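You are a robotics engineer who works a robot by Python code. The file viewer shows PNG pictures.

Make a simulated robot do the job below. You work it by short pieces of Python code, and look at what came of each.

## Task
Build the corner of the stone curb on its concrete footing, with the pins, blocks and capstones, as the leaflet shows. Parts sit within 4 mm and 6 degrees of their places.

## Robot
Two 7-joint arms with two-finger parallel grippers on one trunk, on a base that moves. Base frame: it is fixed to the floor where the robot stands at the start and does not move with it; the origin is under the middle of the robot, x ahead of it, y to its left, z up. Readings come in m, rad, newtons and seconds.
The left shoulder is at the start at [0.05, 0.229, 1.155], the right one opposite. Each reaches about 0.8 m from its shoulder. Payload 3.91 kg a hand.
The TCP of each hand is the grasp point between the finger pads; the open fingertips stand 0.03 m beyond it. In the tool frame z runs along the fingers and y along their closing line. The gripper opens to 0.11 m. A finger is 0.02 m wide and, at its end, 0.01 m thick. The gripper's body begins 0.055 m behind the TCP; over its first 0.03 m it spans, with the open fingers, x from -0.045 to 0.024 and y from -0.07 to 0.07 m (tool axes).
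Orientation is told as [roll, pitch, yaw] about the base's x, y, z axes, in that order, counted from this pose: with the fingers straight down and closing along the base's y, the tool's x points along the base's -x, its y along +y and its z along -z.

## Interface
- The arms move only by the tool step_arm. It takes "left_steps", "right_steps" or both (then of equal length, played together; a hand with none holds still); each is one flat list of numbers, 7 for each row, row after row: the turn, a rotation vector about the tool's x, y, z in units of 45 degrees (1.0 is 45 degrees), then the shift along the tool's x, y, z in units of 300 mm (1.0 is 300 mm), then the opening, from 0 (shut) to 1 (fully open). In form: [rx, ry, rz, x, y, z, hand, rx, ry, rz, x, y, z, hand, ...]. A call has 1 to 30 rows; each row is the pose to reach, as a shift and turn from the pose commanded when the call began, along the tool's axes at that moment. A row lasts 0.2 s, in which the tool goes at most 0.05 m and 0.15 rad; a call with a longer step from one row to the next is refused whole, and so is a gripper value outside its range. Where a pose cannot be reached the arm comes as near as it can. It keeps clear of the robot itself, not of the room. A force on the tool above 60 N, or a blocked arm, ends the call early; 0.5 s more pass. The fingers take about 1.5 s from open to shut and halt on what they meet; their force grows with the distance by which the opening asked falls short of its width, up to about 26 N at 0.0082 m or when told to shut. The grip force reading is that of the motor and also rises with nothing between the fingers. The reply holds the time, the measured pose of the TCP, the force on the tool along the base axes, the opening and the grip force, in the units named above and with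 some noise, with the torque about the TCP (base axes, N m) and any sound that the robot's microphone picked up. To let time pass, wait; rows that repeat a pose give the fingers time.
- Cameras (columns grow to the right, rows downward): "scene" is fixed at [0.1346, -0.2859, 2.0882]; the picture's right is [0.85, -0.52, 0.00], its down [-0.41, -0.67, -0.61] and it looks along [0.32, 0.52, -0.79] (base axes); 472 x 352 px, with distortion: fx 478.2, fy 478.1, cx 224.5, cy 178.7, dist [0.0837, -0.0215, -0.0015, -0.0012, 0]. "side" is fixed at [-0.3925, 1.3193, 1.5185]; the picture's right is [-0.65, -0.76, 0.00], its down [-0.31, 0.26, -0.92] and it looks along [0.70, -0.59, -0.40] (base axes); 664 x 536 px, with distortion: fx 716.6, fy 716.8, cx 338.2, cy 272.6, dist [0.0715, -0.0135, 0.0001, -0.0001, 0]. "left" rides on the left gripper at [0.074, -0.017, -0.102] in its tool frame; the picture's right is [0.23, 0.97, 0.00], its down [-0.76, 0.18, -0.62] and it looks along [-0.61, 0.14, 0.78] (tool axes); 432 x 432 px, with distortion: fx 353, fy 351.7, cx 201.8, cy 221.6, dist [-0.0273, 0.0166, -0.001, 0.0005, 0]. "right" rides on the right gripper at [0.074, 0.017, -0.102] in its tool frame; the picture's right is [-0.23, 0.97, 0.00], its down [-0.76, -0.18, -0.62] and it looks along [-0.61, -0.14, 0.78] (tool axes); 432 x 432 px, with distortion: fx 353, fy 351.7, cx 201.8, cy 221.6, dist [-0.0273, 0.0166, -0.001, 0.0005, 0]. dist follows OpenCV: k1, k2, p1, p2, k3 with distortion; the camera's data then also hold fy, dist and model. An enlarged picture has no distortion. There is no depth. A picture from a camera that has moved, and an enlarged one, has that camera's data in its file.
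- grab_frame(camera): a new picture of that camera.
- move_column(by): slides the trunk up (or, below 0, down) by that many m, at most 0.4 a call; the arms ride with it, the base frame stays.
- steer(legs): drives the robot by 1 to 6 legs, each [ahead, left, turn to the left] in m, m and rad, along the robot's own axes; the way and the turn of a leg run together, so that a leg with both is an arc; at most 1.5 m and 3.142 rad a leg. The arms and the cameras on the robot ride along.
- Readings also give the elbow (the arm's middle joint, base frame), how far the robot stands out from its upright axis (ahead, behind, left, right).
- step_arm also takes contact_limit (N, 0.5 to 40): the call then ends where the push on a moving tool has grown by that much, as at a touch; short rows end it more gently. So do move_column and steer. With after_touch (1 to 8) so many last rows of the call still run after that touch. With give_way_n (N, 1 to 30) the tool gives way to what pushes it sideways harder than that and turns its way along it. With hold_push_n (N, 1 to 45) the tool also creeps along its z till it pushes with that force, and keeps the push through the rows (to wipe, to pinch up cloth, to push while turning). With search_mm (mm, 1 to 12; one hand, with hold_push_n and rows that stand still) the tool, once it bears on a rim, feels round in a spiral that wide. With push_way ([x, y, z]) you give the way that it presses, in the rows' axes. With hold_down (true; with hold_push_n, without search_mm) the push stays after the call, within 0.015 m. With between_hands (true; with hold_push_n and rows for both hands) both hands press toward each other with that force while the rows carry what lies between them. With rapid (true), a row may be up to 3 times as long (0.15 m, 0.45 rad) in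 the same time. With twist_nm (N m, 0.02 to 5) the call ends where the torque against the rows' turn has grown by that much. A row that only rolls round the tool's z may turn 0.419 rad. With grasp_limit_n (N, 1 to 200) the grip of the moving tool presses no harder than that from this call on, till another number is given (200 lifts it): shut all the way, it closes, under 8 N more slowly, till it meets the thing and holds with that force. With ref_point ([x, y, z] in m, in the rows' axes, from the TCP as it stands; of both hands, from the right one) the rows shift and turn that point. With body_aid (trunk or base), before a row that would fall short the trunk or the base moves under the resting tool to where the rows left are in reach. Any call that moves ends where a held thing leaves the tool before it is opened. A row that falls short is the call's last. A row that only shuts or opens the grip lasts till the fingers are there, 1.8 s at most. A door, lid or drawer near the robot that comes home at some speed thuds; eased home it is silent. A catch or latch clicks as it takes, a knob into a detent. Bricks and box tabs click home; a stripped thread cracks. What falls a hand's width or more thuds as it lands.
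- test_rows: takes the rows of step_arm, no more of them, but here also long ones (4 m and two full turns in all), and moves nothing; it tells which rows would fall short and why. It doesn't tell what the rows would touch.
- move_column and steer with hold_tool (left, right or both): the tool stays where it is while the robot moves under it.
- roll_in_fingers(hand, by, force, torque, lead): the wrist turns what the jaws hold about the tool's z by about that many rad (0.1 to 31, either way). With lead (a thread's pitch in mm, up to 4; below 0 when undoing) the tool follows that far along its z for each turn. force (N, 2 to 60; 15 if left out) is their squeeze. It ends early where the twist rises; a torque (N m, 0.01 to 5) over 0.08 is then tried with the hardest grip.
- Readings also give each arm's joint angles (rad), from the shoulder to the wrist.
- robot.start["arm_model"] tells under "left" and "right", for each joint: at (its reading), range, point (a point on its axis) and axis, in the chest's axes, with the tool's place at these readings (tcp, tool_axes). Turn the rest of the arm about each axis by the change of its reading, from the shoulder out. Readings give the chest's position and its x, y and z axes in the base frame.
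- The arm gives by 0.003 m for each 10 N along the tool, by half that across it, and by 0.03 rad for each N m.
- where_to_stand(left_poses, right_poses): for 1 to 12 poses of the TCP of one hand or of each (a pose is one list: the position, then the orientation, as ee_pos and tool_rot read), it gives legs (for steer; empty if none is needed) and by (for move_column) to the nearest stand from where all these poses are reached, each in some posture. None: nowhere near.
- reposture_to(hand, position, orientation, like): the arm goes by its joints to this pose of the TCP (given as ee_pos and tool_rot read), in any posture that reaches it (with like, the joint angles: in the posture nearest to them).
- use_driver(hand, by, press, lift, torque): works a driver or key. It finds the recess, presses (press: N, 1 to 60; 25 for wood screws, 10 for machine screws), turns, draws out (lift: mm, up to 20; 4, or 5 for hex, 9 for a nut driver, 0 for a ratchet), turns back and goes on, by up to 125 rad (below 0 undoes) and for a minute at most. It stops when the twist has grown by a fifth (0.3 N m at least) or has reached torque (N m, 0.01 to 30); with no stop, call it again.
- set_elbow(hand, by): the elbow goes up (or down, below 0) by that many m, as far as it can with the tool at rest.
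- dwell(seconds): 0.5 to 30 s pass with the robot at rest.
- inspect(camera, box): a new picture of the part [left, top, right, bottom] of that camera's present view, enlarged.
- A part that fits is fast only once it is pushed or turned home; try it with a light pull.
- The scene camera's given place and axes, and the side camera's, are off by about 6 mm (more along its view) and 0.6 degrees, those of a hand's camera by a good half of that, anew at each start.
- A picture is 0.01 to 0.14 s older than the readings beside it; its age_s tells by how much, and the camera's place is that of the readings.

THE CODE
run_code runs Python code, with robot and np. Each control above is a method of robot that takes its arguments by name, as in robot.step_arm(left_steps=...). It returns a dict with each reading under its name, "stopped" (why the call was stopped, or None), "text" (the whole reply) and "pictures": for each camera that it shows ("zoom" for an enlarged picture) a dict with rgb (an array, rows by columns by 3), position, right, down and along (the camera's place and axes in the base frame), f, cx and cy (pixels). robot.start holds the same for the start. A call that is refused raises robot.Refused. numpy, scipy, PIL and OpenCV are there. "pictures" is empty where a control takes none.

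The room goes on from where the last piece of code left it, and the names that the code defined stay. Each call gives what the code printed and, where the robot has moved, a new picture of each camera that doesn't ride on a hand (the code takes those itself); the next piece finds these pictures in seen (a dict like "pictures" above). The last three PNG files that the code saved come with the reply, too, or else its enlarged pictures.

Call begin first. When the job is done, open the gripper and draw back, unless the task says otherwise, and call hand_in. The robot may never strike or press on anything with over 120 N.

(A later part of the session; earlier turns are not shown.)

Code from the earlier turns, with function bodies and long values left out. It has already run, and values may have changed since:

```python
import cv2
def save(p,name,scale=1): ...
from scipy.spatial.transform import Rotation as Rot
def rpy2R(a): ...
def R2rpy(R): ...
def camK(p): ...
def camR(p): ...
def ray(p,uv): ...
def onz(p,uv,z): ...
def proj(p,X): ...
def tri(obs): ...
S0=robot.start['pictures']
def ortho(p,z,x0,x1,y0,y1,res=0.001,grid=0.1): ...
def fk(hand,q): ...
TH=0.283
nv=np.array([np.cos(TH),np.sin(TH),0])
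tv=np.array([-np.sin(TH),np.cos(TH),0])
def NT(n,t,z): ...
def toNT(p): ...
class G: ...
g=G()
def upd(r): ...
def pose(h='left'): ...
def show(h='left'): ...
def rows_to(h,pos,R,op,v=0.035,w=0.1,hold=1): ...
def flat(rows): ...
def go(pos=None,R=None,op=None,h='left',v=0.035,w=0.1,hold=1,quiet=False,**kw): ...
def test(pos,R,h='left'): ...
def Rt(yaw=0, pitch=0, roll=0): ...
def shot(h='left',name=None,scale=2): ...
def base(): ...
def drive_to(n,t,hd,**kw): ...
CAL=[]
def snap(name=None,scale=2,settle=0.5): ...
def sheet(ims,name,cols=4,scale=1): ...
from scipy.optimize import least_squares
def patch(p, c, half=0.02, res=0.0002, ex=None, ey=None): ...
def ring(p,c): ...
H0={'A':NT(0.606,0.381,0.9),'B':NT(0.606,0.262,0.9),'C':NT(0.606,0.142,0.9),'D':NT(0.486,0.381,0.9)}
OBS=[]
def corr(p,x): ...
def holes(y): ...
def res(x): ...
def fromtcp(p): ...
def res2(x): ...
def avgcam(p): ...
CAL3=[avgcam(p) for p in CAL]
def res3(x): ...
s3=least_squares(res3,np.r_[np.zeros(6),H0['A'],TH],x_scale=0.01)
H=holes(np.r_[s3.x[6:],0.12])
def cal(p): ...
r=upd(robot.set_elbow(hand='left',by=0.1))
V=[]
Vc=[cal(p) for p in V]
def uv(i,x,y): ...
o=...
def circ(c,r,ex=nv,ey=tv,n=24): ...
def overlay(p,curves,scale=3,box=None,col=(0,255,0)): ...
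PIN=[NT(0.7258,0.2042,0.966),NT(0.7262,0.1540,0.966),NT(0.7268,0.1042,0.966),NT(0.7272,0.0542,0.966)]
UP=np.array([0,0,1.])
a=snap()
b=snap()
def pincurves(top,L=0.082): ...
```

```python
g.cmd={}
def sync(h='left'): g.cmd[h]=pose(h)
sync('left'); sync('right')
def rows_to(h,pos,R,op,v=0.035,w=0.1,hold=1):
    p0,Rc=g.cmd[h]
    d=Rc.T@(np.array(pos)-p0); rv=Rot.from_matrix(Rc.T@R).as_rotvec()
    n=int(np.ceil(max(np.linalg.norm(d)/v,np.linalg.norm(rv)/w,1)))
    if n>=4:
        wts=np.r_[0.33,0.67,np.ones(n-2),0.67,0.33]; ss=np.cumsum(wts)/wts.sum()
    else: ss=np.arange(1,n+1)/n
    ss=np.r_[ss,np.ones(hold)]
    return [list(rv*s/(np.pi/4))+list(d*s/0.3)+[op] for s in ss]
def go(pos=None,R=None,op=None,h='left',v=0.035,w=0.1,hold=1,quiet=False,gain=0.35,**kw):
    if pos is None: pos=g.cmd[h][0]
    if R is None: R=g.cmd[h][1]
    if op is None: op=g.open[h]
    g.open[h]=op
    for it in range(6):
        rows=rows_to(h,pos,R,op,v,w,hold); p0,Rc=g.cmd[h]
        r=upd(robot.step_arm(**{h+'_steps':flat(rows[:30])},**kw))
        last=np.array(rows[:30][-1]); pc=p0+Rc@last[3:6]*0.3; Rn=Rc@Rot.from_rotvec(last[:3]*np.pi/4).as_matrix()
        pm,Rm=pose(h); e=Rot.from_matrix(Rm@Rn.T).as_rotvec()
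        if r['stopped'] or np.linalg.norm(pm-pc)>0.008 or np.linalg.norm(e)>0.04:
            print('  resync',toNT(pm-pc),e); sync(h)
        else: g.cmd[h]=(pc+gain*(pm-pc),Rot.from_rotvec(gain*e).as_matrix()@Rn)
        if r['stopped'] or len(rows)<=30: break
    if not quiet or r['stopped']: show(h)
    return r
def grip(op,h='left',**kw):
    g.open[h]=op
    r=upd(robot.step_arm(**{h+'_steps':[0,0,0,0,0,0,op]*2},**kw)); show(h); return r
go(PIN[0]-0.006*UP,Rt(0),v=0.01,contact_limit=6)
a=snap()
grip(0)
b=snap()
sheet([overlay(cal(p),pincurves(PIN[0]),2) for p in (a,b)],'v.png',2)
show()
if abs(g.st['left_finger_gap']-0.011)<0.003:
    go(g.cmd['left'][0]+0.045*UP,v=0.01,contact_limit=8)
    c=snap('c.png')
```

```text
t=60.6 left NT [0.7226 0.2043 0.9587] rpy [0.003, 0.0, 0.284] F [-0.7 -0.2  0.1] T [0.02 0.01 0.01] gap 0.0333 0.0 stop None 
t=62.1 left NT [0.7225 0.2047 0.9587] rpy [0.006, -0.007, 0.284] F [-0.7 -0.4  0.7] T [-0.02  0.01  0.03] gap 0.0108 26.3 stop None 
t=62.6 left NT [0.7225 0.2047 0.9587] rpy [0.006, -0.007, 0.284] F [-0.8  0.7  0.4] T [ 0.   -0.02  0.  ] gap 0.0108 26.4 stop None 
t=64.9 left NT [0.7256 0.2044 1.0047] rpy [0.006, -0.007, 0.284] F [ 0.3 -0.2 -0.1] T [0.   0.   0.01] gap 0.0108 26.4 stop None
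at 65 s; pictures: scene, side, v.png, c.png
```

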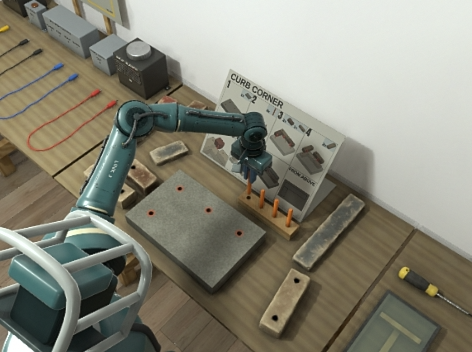

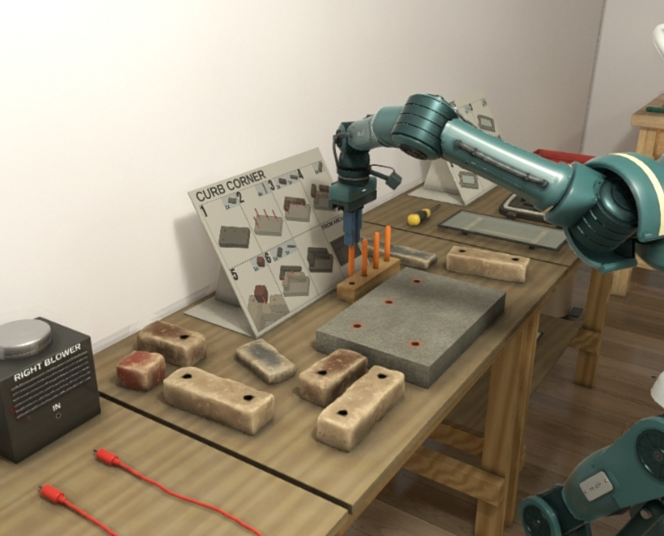

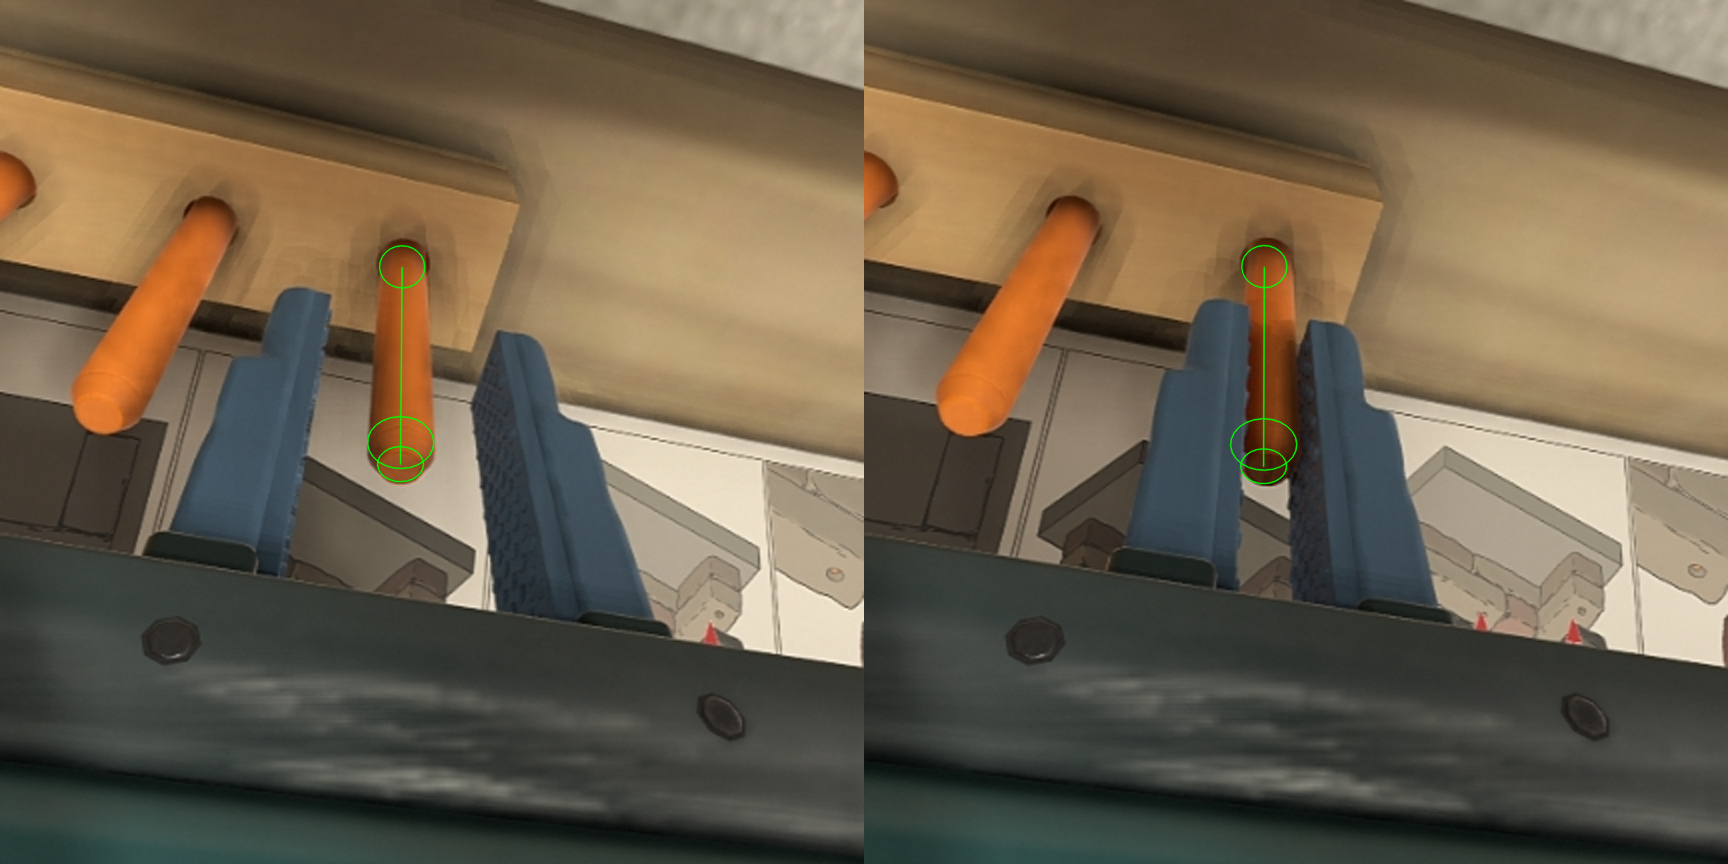

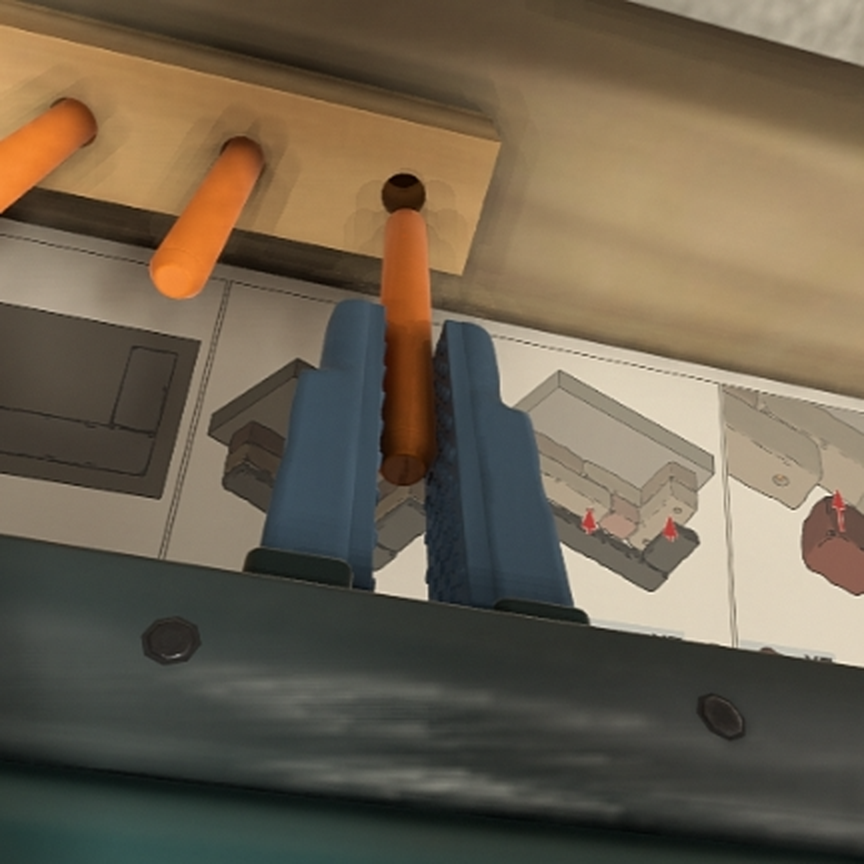

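```python
def calt(p): return corr(fromtcp(p),g.cx)
def totool(p,X): return p['R'].T@(X-p['tcp'])
def toworld(p,x): return p['tcp']+np.array(x)@p['R'].T
def ring2(p,c,excl=None):
    im,Pw=patch(p,c,0.02)
    f=im.astype(float); o=(f[...,0]-f[...,1])/(f.sum(2)+60)
    m=o>0.11
    if excl is not None:
        hull=cv2.convexHull(np.round(proj(p,excl)).astype(np.int32)); M=np.zeros(p['rgb'].shape[:2],np.uint8); cv2.fillConvexPoly(M,hull,255)
        q=dict(p); q['rgb']=np.dstack([M]*3); m&=patch(q,c,0.02)[0][...,0]<10
    pts=Pw[m][:,:2]
    if len(pts)<500: return None
    s=least_squares(lambda x:(np.linalg.norm(pts-x[:2],axis=1)-0.0098),c[:2],loss='soft_l1',f_scale=0.001)
    return np.r_[s.x,c[2]]
bb=calt(b)
g.pin_top=totool(b,onz(bb,(200.5,232.5),0.966)); g.pin_mid=totool(b,onz(bb,(200.6,131.3),0.884))
print(g.pin_top,g.pin_mid)
def pin_pt(z): return g.pin_top+(g.pin_mid-g.pin_top)*(z-g.pin_top[2])/(g.pin_mid[2]-g.pin_top[2])
cc=calt(c)
ims=[overlay(cc,[circ(toworld(c,pin_pt(z)),0.006) for z in (0.098,0.103)]+[circ(onz(cc,(201.7,96.3),0.884),0.007)],6,(160,70,250,160))]
print('rack hole',toNT(onz(cc,(201.7,96.3),0.884)),toNT(onz(bb,(200.6,131.3),0.884)))
go(g.cmd['left'][0]+0.06*UP)
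go(H['D']+0.17*UP,Rt(0))
go(H['D']+0.135*UP,Rt(0),v=0.02)
def pinview(k):
    p=snap(); q=calt(p)
    ex=np.vstack([circ(toworld(p,pin_pt(z)),0.008) for z in (0.03,0.108)])
    hh=ring2(q,H[k],ex); tip=toworld(p,pin_pt(0.103))
    print('hole',toNT(hh),'tip',toNT(tip),'diff mm',toNT(hh-tip)*1000)
    im=overlay(q,[circ(hh,0.0098),circ(hh,0.007),circ(tip,0.006)],6,(160,50,250,140))
    return hh,tip,im
hh,tip,im=pinview('D'); ims.append(im)
sheet(ims,'v.png',2); print(g.st['left_elbow'],g.st['left_joint angles'])
```

```text
[-0.0025  0.0001 -0.0073] [-0.001  -0.0005  0.0747]
rack hole [0.7243 0.2044 0.884 ] [0.7241 0.2046 0.884 ]
t=66.4 left NT [0.7238 0.2031 1.0641] rpy [0.005, -0.008, 0.286] F [-0.   0.3  0.2] T [0.02 0.03 0.01] gap 0.0108 26.1 stop None 
t=69.4 left NT [0.4849 0.378  1.0643] rpy [-0.003, -0.004, 0.282] F [ 0.2 -0.3  0.2] T [ 0.01  0.03 -0.02] gap 0.0108 25.9 stop None 
t=70.3 left NT [0.4824 0.3769 1.0323] rpy [-0.001, -0.004, 0.282] F [ 0.6 -0.3 -0.6] T [-0.01 -0.03  0.  ] gap 0.0108 26.3 stop None 
hole [0.4815 0.3769 0.8968] tip [0.4829 0.3763 0.9295] diff mm [ -1.3534   0.6168 -32.6754]
[0.0813, 0.5919, 1.2904] [0.81, 2.269, -0.887, 2.286, 1.957, -1.311, 0.675]
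at 71 s; pictures: scene, side, v.png
```

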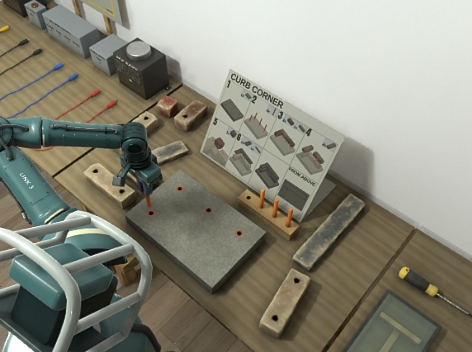

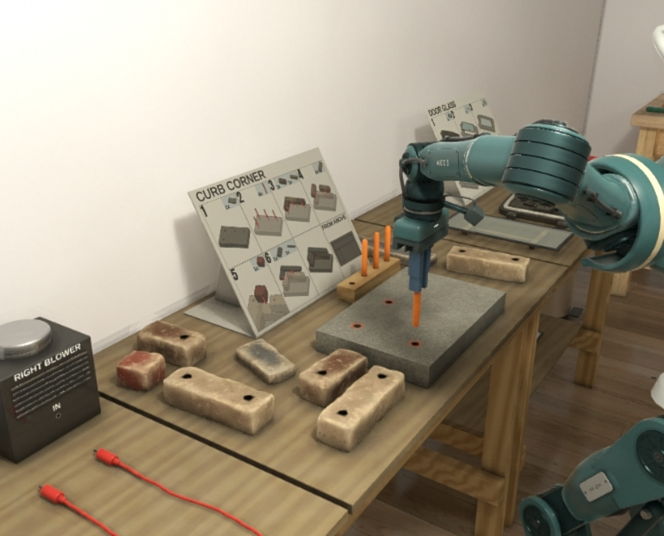

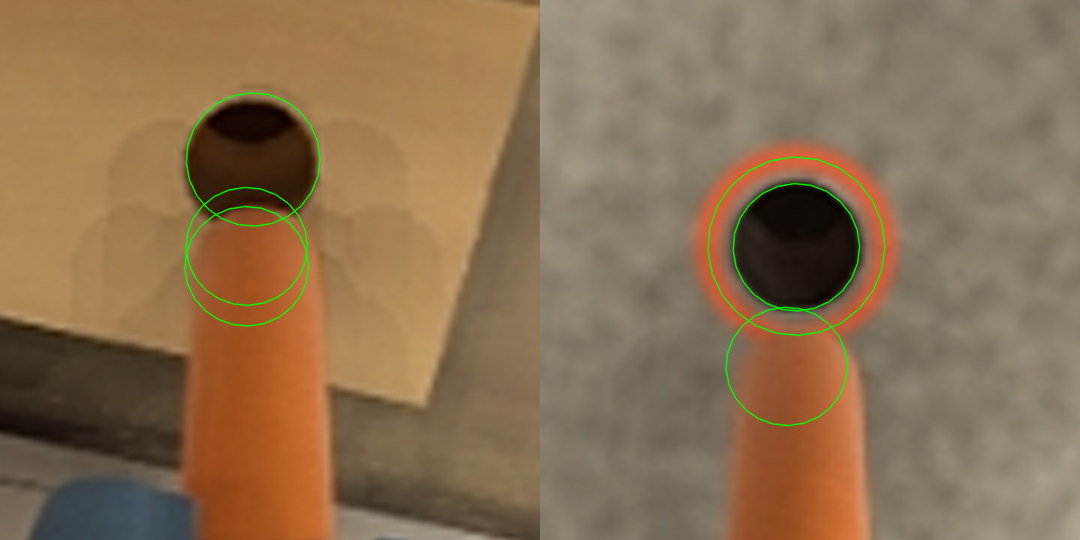

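```python
g.pin_mid[1]+=0.0009
def zoomat(cam,X,half,name=None,scale=1.5):
    p=S0[cam]; u=proj(p,X); hh,ww=p['rgb'].shape[:2]
    hx=half; hy=half*hh/ww
    z=robot.inspect(camera=cam,box=[int(max(0,u[0]-hx)),int(max(0,u[1]-hy)),int(min(ww,u[0]+hx)),int(min(hh,u[1]+hy))])['pictures']['zoom']
    if name: save(z,name,scale)
    return z
d=hh-tip; d[1]-=0.0009
go(g.cmd['left'][0]+np.r_[d[:2],-0.028],v=0.01,contact_limit=4)
hh,tip,im=pinview('D'); save(im,'v.png')
z=zoomat('side',H['D']+0.02*UP,40,'z0.png',1); z=zoomat('scene',H['D']+0.02*UP,36,'z1.png')
```

```text
t=72.5 left NT [0.4815 0.3783 1.0031] rpy [-0.001, -0.002, 0.282] F [-0.1 -0.1 -0.4] T [-0.01 -0.02  0.05] gap 0.0108 25.8 stop None 
hole [0.483  0.3769 0.8968] tip [0.4822 0.3787 0.9001] diff mm [ 0.7625 -1.807  -3.2741]
at 73 s; pictures: scene, side, v.png, z0.png, z1.png
```

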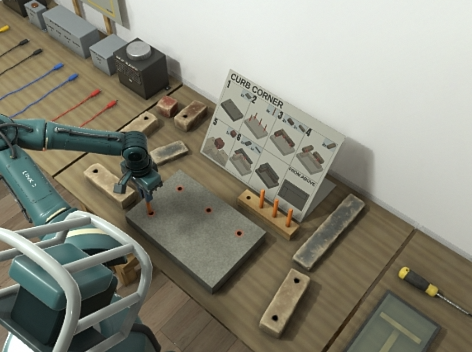

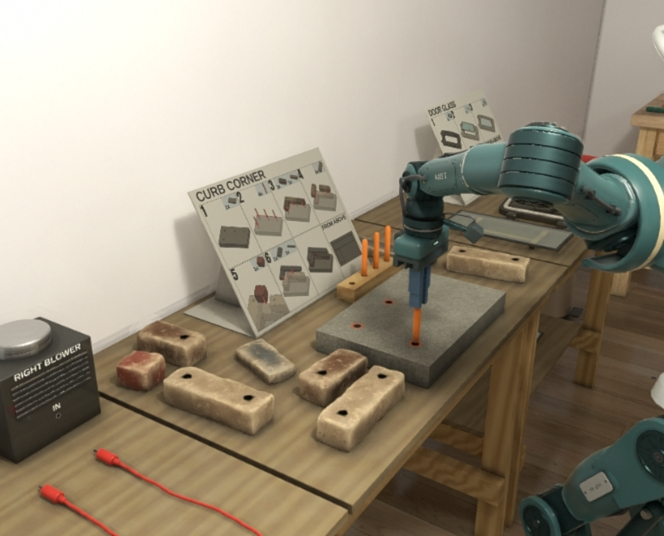

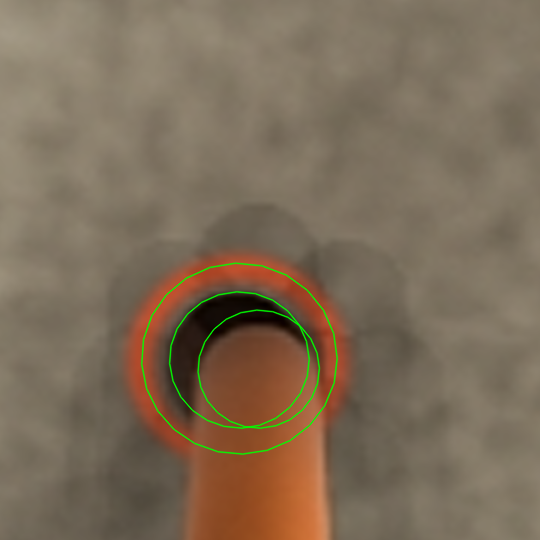

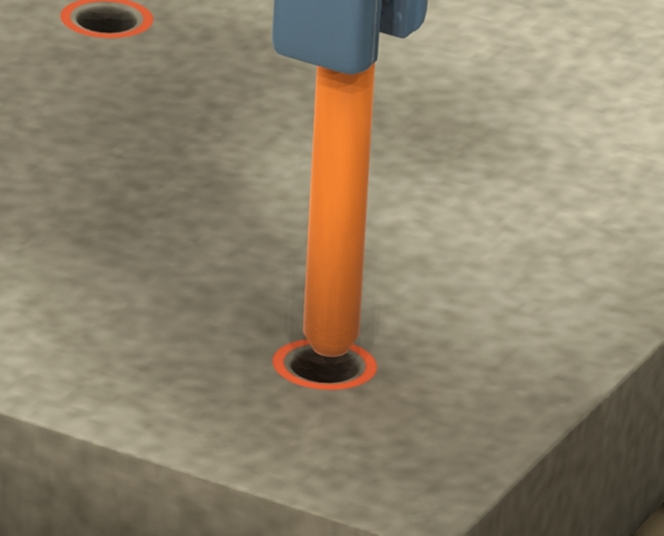

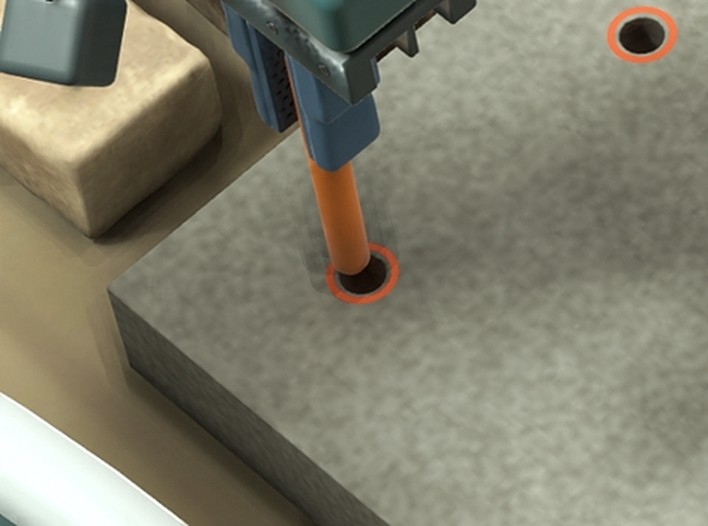

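```python
d=hh-tip
go(g.cmd['left'][0]+np.r_[d[:2],0],gain=0)
hh,tip,im=pinview('D')
d=hh-tip
go(g.cmd['left'][0]+np.r_[0.5*d[:2],-0.015],v=0.003,contact_limit=5,gain=0)
if not g.st['stopped']:
    r=go(g.cmd['left'][0]-0.035*UP,v=0.003,contact_limit=5,gain=0); print(r['text'][:300])
z=zoomat('side',H['D']+0.03*UP,50,'z0.png',1)
```

```text
t=73.5 left NT [0.4805 0.3756 1.0033] rpy [0.0, -0.003, 0.285] F [ 0.6  1.  -0.4] T [-0.03  0.03  0.01] gap 0.0108 25.7 stop None 
hole [0.4815 0.3762 0.8968] tip [0.4814 0.376  0.9003] diff mm [ 0.0452  0.1438 -3.4773]
t=76.0 left NT [0.4819 0.376  0.9878] rpy [0.0, -0.006, 0.282] F [0.  0.  0.3] T [0.04 0.02 0.  ] gap 0.0108 25.7 stop None 
  resync [-0.001  -0.0005  0.019 ] [ 0.0018 -0.0041 -0.0004]
t=78.2 left NT [0.481  0.375  0.9727] rpy [0.0, -0.006, 0.282] F [-0.1  0.3 -1. ] T [0.   0.   0.01] gap 0.0108 25.7 stop stopped in row 8 (left hand): the force on the tool changed by as much as was asked; the commanded pose now lies on the row's line, as far along as the tool got 
t: 78.2
left_ee_pos: [0.3572, 0.4944, 0.9727]
left_tool_rot: [0.0, -0.006, 0.282]
left_ft_force: [-0.2, 0.3, -1.0]
left_ft_torque: [0.0, 0.0, 0.01]
left_finger_gap: 0.0108
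left_finger_force: 25.7
left_joint angles: [0.754, 2.206, -1.045, 2.327, 1.791, -1.138, 0.744]
left_elbow: [0.0999, 0.5982, 1.28
at 78 s; pictures: scene, side, z0.png
```

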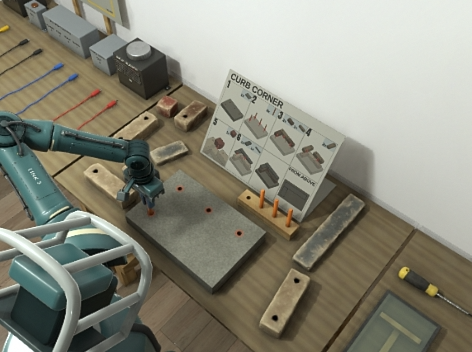

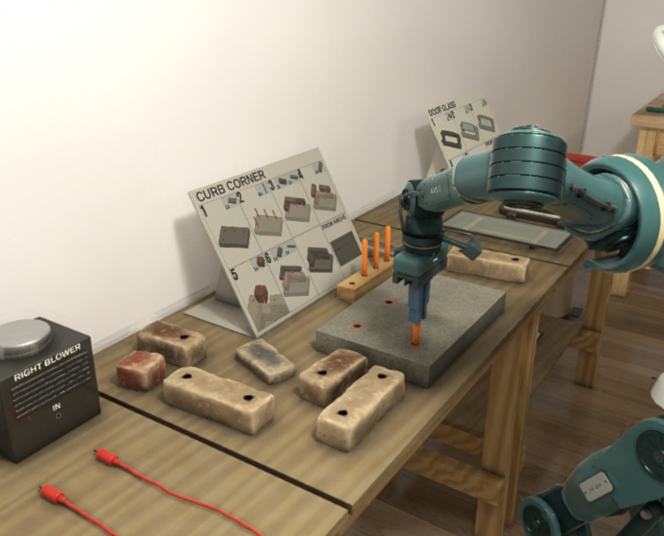

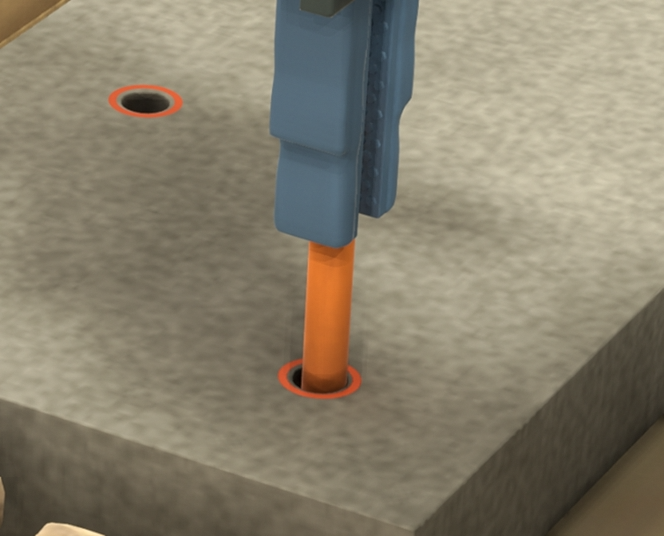

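```python
def push(N,n=6,**kw):
    r=upd(robot.step_arm(left_steps=[0,0,0,0,0,0,g.open['left']]*n,hold_push_n=N,**kw)); sync(); show()
    print([l for l in r['text'].split('\n') if not l.startswith(('left_','right_','t:','trunk','robot x','stands','chest','left joints','right joints'))])
    return r
push(6,8)
push(12,8)
p=snap('c.png')
```

```text
t=79.9 left NT [0.481  0.3749 0.9726] rpy [0.002, -0.006, 0.282] F [-0.1  0.5  4.9] T [ 0.02  0.   -0.04] gap 0.0108 26.6 stop None 
[]
t=81.7 left NT [0.481  0.3748 0.9726] rpy [0.002, -0.008, 0.285] F [-0.6  0.7 10.5] T [0.01 0.05 0.02] gap 0.0108 26.0 stop None 
[]
at 82 s; pictures: scene, side, c.png
```

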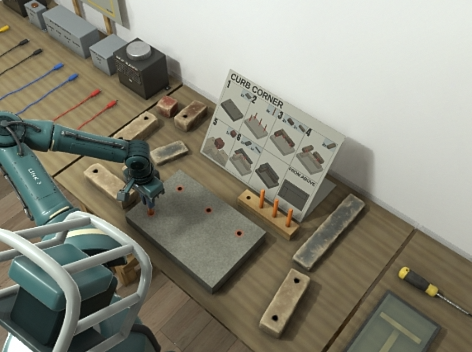

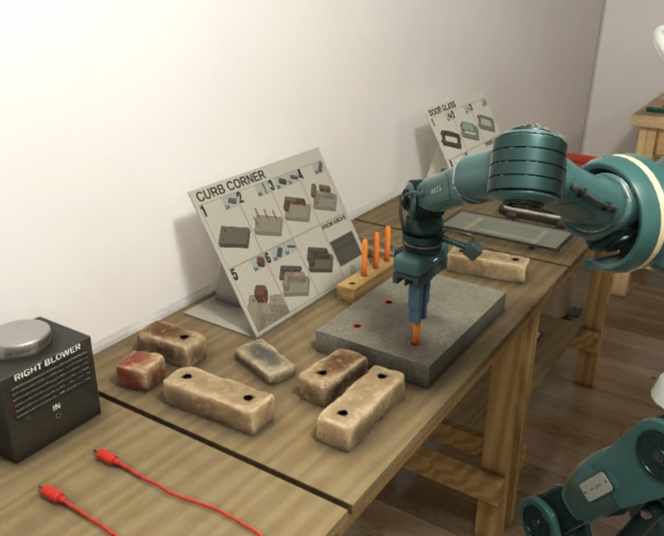

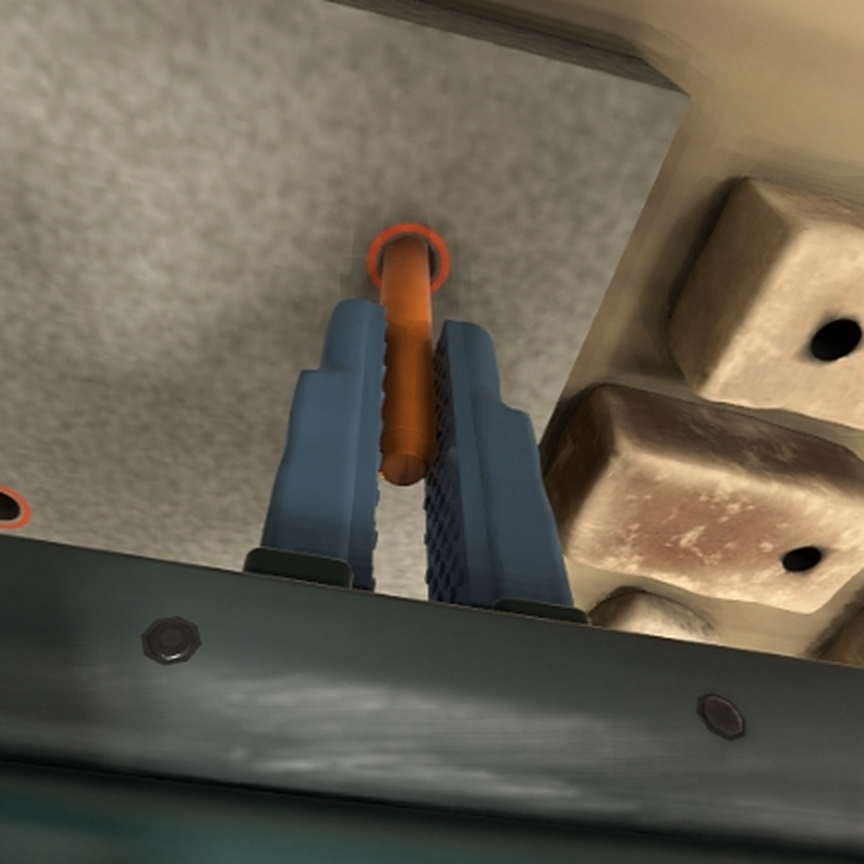

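```python
upd(robot.dwell(seconds=0.5)); show()
grip(0.3); sync()
go(g.cmd['left'][0]+0.06*UP,v=0.012,contact_limit=5)
p=snap('c.png')
z=zoomat('side',H['D']+0.04*UP,55,'z0.png',1)
```

```text
t=82.7 left NT [0.4811 0.3748 0.9726] rpy [0.002, -0.008, 0.285] F [-0.7  0.9 10.3] T [0.05 0.03 0.  ] gap 0.0108 25.6 stop None 
t=84.2 left NT [0.4831 0.3768 0.9721] rpy [0.002, -0.004, 0.283] F [ 0.2 -0.4  0. ] T [-0.   -0.05  0.03] gap 0.0329 0.1 stop None 
t=87.1 left NT [0.4824 0.3745 1.0283] rpy [0.002, -0.006, 0.283] F [ 0.7 -0.4 -1.1] T [-0.02  0.02 -0.01] gap 0.0329 0.2 stop None
at 88 s; pictures: scene, side, c.png, z0.png
```

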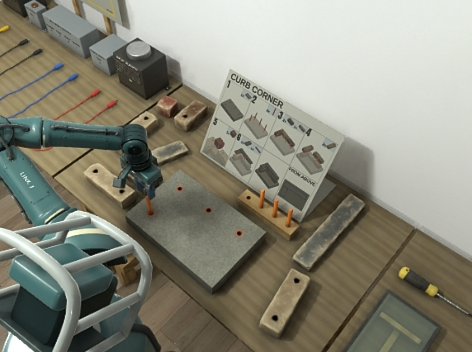

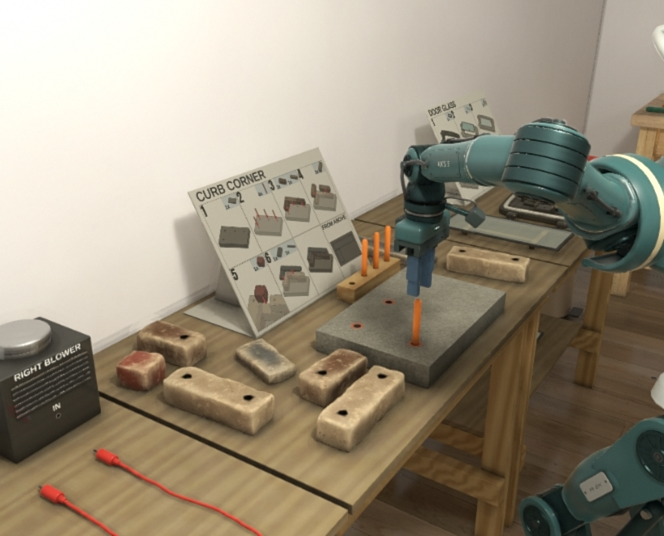

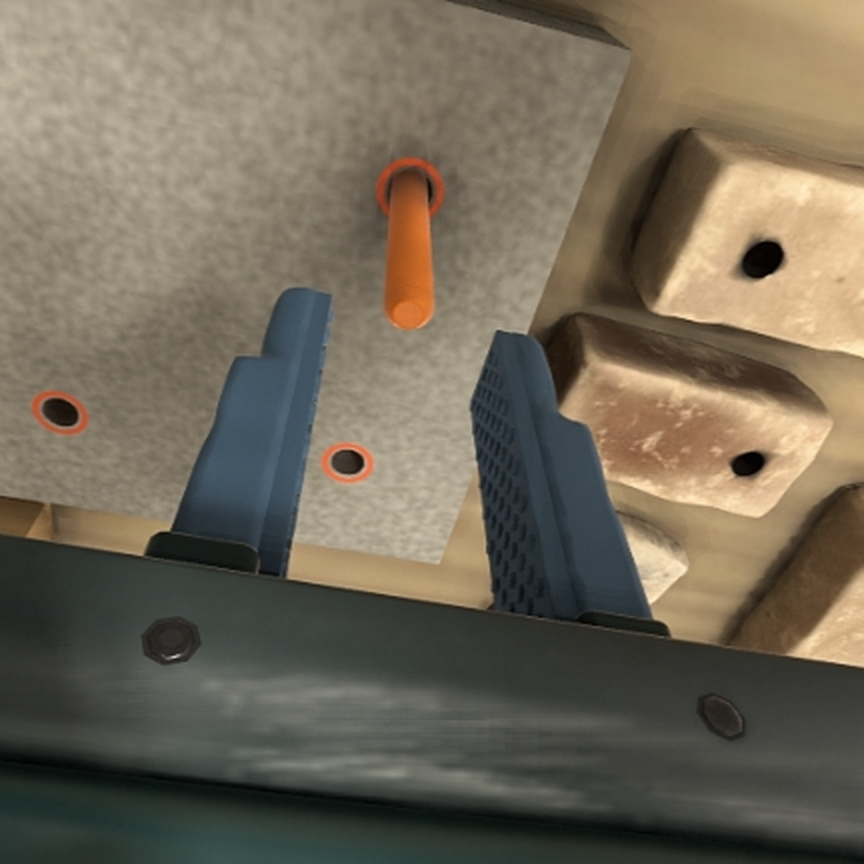

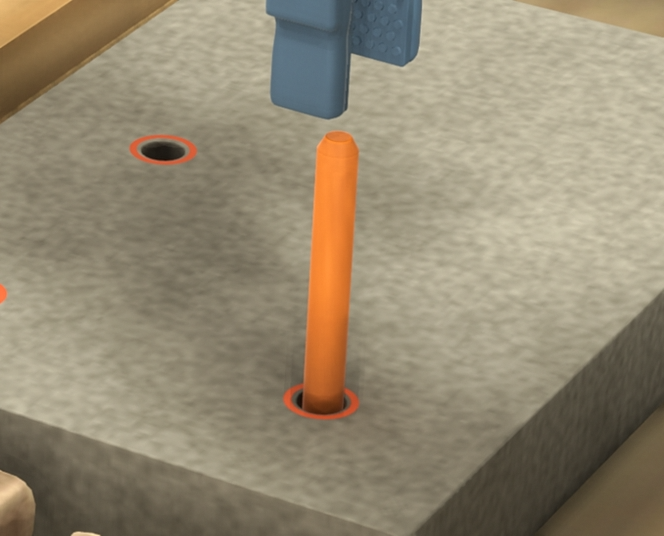

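```python
RACK=[NT(0.7242,0.2045,0.884),NT(0.7249,0.1541,0.884),NT(0.7256,0.1038,0.884),NT(0.7264,0.0539,0.884)]
def settle_to(pos,R=None,tol=0.0012,it=3,**kw):
    for i in range(it):
        e=np.array(pos)-pose()[0]
        if np.linalg.norm(e)<tol: break
        go(g.cmd['left'][0]+0.8*e,R,gain=0,quiet=True,**kw)
    show()
def pick_pin(i):
    c=g.cmd['left'][0]
    if c[2]<1.04: go(np.r_[c[:2],1.045],quiet=True)
    go(np.r_[RACK[i][:2],1.04],Rt(0),op=0.3)
    go(np.r_[RACK[i][:2],1.005],Rt(0),v=0.015)
    go(np.r_[RACK[i][:2],0.960],Rt(0),v=0.008,contact_limit=5)
    assert not g.st['stopped']
    settle_to(np.r_[RACK[i][:2],0.960],tol=0.0015)
    grip(0); assert abs(g.st['left_finger_gap']-0.011)<0.003
    b=snap()
    g.pin_top=totool(b,np.r_[RACK[i][:2],0.966]); g.pin_mid=totool(b,RACK[i]); g.pin_top[1]=0.0001; g.pin_mid[1]=0.0004
    print(g.pin_top,g.pin_mid); g.pin_len=g.pin_top[2]+0.110
    go(g.cmd['left'][0]+0.045*UP,v=0.01,contact_limit=8); assert not g.st['stopped']
    go(g.cmd['left'][0]+0.09*UP)
def over_hole(k):
    off=Rt(0)@pin_pt(0.103); off[2]=0
    go(np.r_[(H[k]-off)[:2],1.095],Rt(0))
    go(H[k]-off+0.125*UP,Rt(0),v=0.02)
    hh,tip,im=pinview(k); d=hh-tip
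    go(g.cmd['left'][0]+np.r_[0.7*d[:2],d[2]+0.005],v=0.006,contact_limit=4,gain=0)
    for it in range(3):
        hh,tip,im=pinview(k); d=hh-tip
        if np.linalg.norm(d[:2])<0.0007: break
        if it<2: go(g.cmd['left'][0]+np.r_[0.8*d[:2],0],gain=0)
    return im
def insert_pin(k):
    go(g.cmd['left'][0]-0.045*UP,v=0.003,contact_limit=5,gain=0)
    z=pose()[0][2]+g.pin_top[2]*-1
    print('pin top z',z)
    if z>0.984: return False
    push(10,8); print('pin top z',pose()[0][2]-g.pin_top[2])
    grip(0.3); sync()
    go(g.cmd['left'][0]+0.06*UP,v=0.012,contact_limit=5)
    return True
pick_pin(1); im=over_hole('A'); save(im,'v.png'); z=zoomat('side',H['A']+0.02*UP,40,'z0.png',1)
```

```text
t=91.4 left NT [0.7241 0.1528 1.0382] rpy [0.003, 0.003, 0.277] F [ 0.4  0.5 -0.7] T [ 0.03  0.02 -0.02] gap 0.0329 0.0 stop None 
t=92.3 left NT [0.7243 0.1545 1.0038] rpy [0.005, 0.001, 0.278] F [-0.3 -0.4 -0.8] T [-0.    0.02 -0.01] gap 0.0329 0.0 stop None 
t=94.7 left NT [0.7236 0.1525 0.958 ] rpy [-0.004, 0.009, 0.289] F [-1.   0.1  0.6] T [-0.02 -0.02 -0.01] gap 0.0329 0.0 stop None 
t=95.7 left NT [0.7251 0.1536 0.9591] rpy [-0.004, 0.007, 0.287] F [-0.5 -0.5  0.4] T [-0.01 -0.01 -0.02] gap 0.0329 0.0 stop None 
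t=96.7 left NT [0.7252 0.1537 0.9591] rpy [-0.004, 0.007, 0.287] F [ 1.2 -0.5  0.5] T [ 0.03 -0.03 -0.03] gap 0.0111 26.3 stop None 
[ 0.0003  0.0001 -0.0069] [-0.0003  0.0004  0.0751]
t=99.5 left NT [0.7255 0.1536 1.0048] rpy [-0.004, 0.007, 0.287] F [ 0.  -1.   0.1] T [ 0.04 -0.02 -0.03] gap 0.0111 25.9 stop None 
t=100.6 left NT [0.7253 0.1531 1.094 ] rpy [-0.004, 0.007, 0.287] F [-0.2 -0.8  0.6] T [ 0.01  0.01 -0.03] gap 0.0111 26.5 stop None 
t=103.5 left NT [0.6017 0.3782 1.0934] rpy [-0.001, -0.001, 0.28] F [ 0.3  0.3 -0.9] T [-0.   -0.01  0.02] gap 0.0111 26.0 stop None 
t=105.2 left NT [0.6029 0.378  1.0226] rpy [-0.001, -0.001, 0.28] F [ 0.2 -0.8  0.2] T [ 0.02 -0.02  0.01] gap 0.0111 25.8 stop None 
hole [0.6033 0.3779 0.8968] tip [0.6037 0.3784 0.9196] diff mm [ -0.3666  -0.5606 -22.7734]
t=107.0 left NT [0.6042 0.3795 1.0041] rpy [-0.001, 0.001, 0.28] F [-0.1  1.7 -0.1] T [ 0.01 -0.01 -0.02] gap 0.0111 26.2 stop None 
hole [0.6034 0.379  0.8968] tip [0.6049 0.3798 0.9013] diff mm [-1.4769 -0.8427 -4.4734]
t=108.0 left NT [0.6033 0.3777 1.0045] rpy [-0.001, -0.001, 0.28] F [-0.7  0.8 -0.3] T [-0.01  0.01  0.01] gap 0.0111 26.5 stop None 
hole [0.603  0.3778 0.8968] tip [0.6038 0.3781 0.9015] diff mm [-0.7931 -0.2284 -4.6734]
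t=109.0 left NT [0.602  0.3788 1.0047] rpy [-0.001, -0.001, 0.28] F [ 0.2 -0.5  0.5] T [-0.02 -0.01 -0.01] gap 0.0111 25.8 stop None 
hole [0.6028 0.3789 0.8968] tip [0.6028 0.3792 0.9017] diff mm [ 0.046  -0.3276 -4.8734]
at 110 s; pictures: scene, side, v.png, z0.png
```

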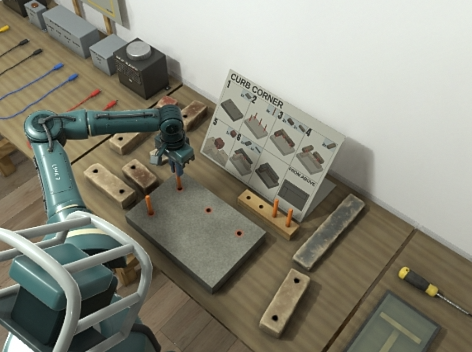

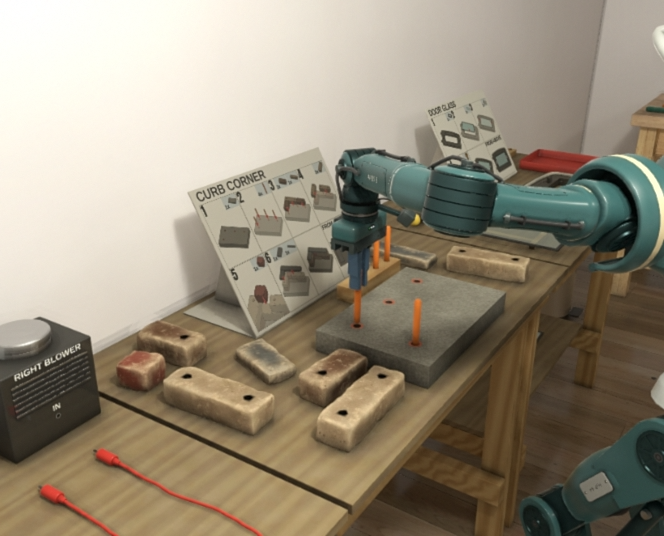

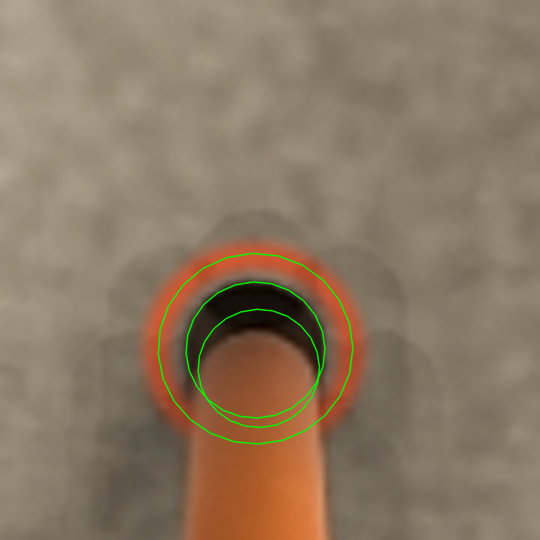

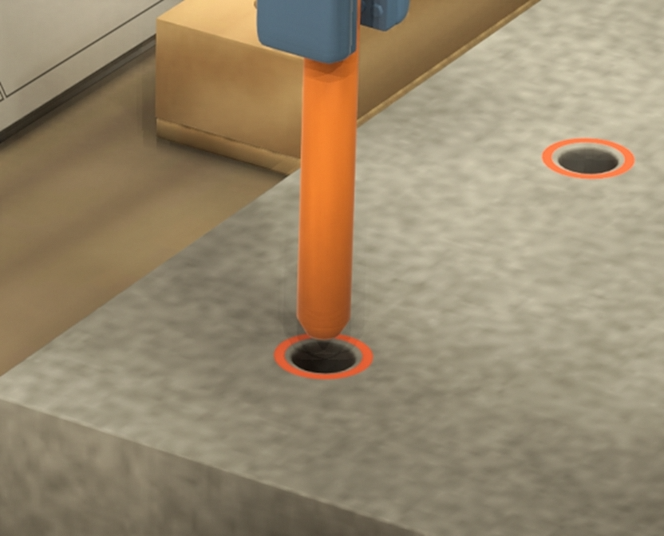

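```python
ok=insert_pin('A'); assert ok
a=snap('c.png')
pick_pin(2); im=over_hole('B'); save(im,'v.png'); z=zoomat('side',H['B']+0.02*UP,50,'z0.png',1)
print(g.st['left_elbow'],g.st['left_joint angles'])
```

```text
resync [ 0.0004 -0.0005  0.0138] [-0.0004 -0.0008 -0.002 ]
t=112.8 left NT [0.601  0.3758 0.9731] rpy [-0.001, -0.001, 0.28] F [ 0.6 -0.2  1.9] T [ 0.03  0.02 -0.02] gap 0.0111 26.0 stop stopped in row 14 (left hand): the force on the tool changed by as much as was asked; the commanded pose now lies on the row's line, as far along as the tool got 
pin top z 0.9799994199876706
t=114.6 left NT [0.6008 0.3757 0.973 ] rpy [-0.001, -0.007, 0.28] F [-0.4  1.2  9.4] T [ 0.04  0.04 -0.01] gap 0.0111 26.2 stop None 
[]
pin top z 0.9798994199876706
t=116.7 left NT [0.6013 0.3762 0.9732] rpy [0.0, -0.002, 0.281] F [0.2 0.5 0.4] T [-0.02 -0.01  0.  ] gap 0.033 0.1 stop None 
t=119.6 left NT [0.6013 0.3773 1.0279] rpy [0.0, -0.002, 0.281] F [-0.1  0.1 -0.4] T [ 0.01 -0.04 -0.01] gap 0.033 0.0 stop None 
t=123.5 left NT [0.7265 0.1025 1.0366] rpy [0.0, -0.002, 0.281] F [ 1.  -0.6 -0.5] T [-0.01  0.01  0.01] gap 0.033 0.0 stop None 
t=124.5 left NT [0.7265 0.1051 1.0036] rpy [0.0, -0.002, 0.281] F [-0.1 -0.3 -0.4] T [0.02 0.01 0.03] gap 0.033 0.0 stop None 
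t=126.8 left NT [0.7259 0.1033 0.9599] rpy [0.0, -0.002, 0.281] F [0.4 0.6 0. ] T [0.   0.   0.01] gap 0.033 0.0 stop None 
t=126.8 left NT [0.7259 0.1033 0.9599] rpy [0.0, -0.002, 0.281] F [0.4 0.6 0. ] T [0.   0.   0.01] gap 0.033 0.0 stop None 
t=127.8 left NT [0.7258 0.1033 0.96  ] rpy [0.0, -0.002, 0.291] F [0.3 0.5 0.4] T [-0.   -0.01  0.01] gap 0.0106 25.6 stop None 
[ 0.0002  0.0001 -0.006 ] [0.0004 0.0004 0.076 ]
t=130.8 left NT [0.7253 0.1043 1.0056] rpy [0.0, -0.002, 0.291] F [-0.9 -0.5 -0.1] T [ 0.04  0.04 -0.02] gap 0.0106 25.9 stop None 
t=131.9 left NT [0.7257 0.104  1.0959] rpy [0.0, 0.0, 0.291] F [-0.2  0.7  0. ] T [-0.01  0.03  0.01] gap 0.0106 25.8 stop None 
t=133.9 left NT [0.6044 0.2571 1.0931] rpy [0.002, 0.005, 0.279] F [ 0.  -0.2 -0.3] T [-0.03 -0.01  0.01] gap 0.0106 26.1 stop None 
t=135.6 left NT [0.6053 0.2597 1.0221] rpy [-0.003, -0.002, 0.282] F [0.5 0.2 0. ] T [-0.04  0.02  0.03] gap 0.0106 26.3 stop None 
hole [0.6053 0.2589 0.8968] tip [0.6052 0.2597 0.9195] diff mm [  0.1697  -0.7628 -22.6715]
t=137.2 left NT [0.604  0.258  1.0029] rpy [-0.005, -0.002, 0.282] F [-0.   0.6  0.4] T [0.02 0.01 0.  ] gap 0.0106 26.4 stop None 
hole [0.6035 0.2579 0.8968] tip [0.6036 0.2579 0.9001] diff mm [-0.1525 -0.0445 -3.2715]
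[0.2729, 0.5982, 1.1493] [1.499, 1.452, -1.353, 1.918, 1.616, -1.709, 1.011]
at 138 s; pictures: scene, side, c.png, v.png, z0.png
```

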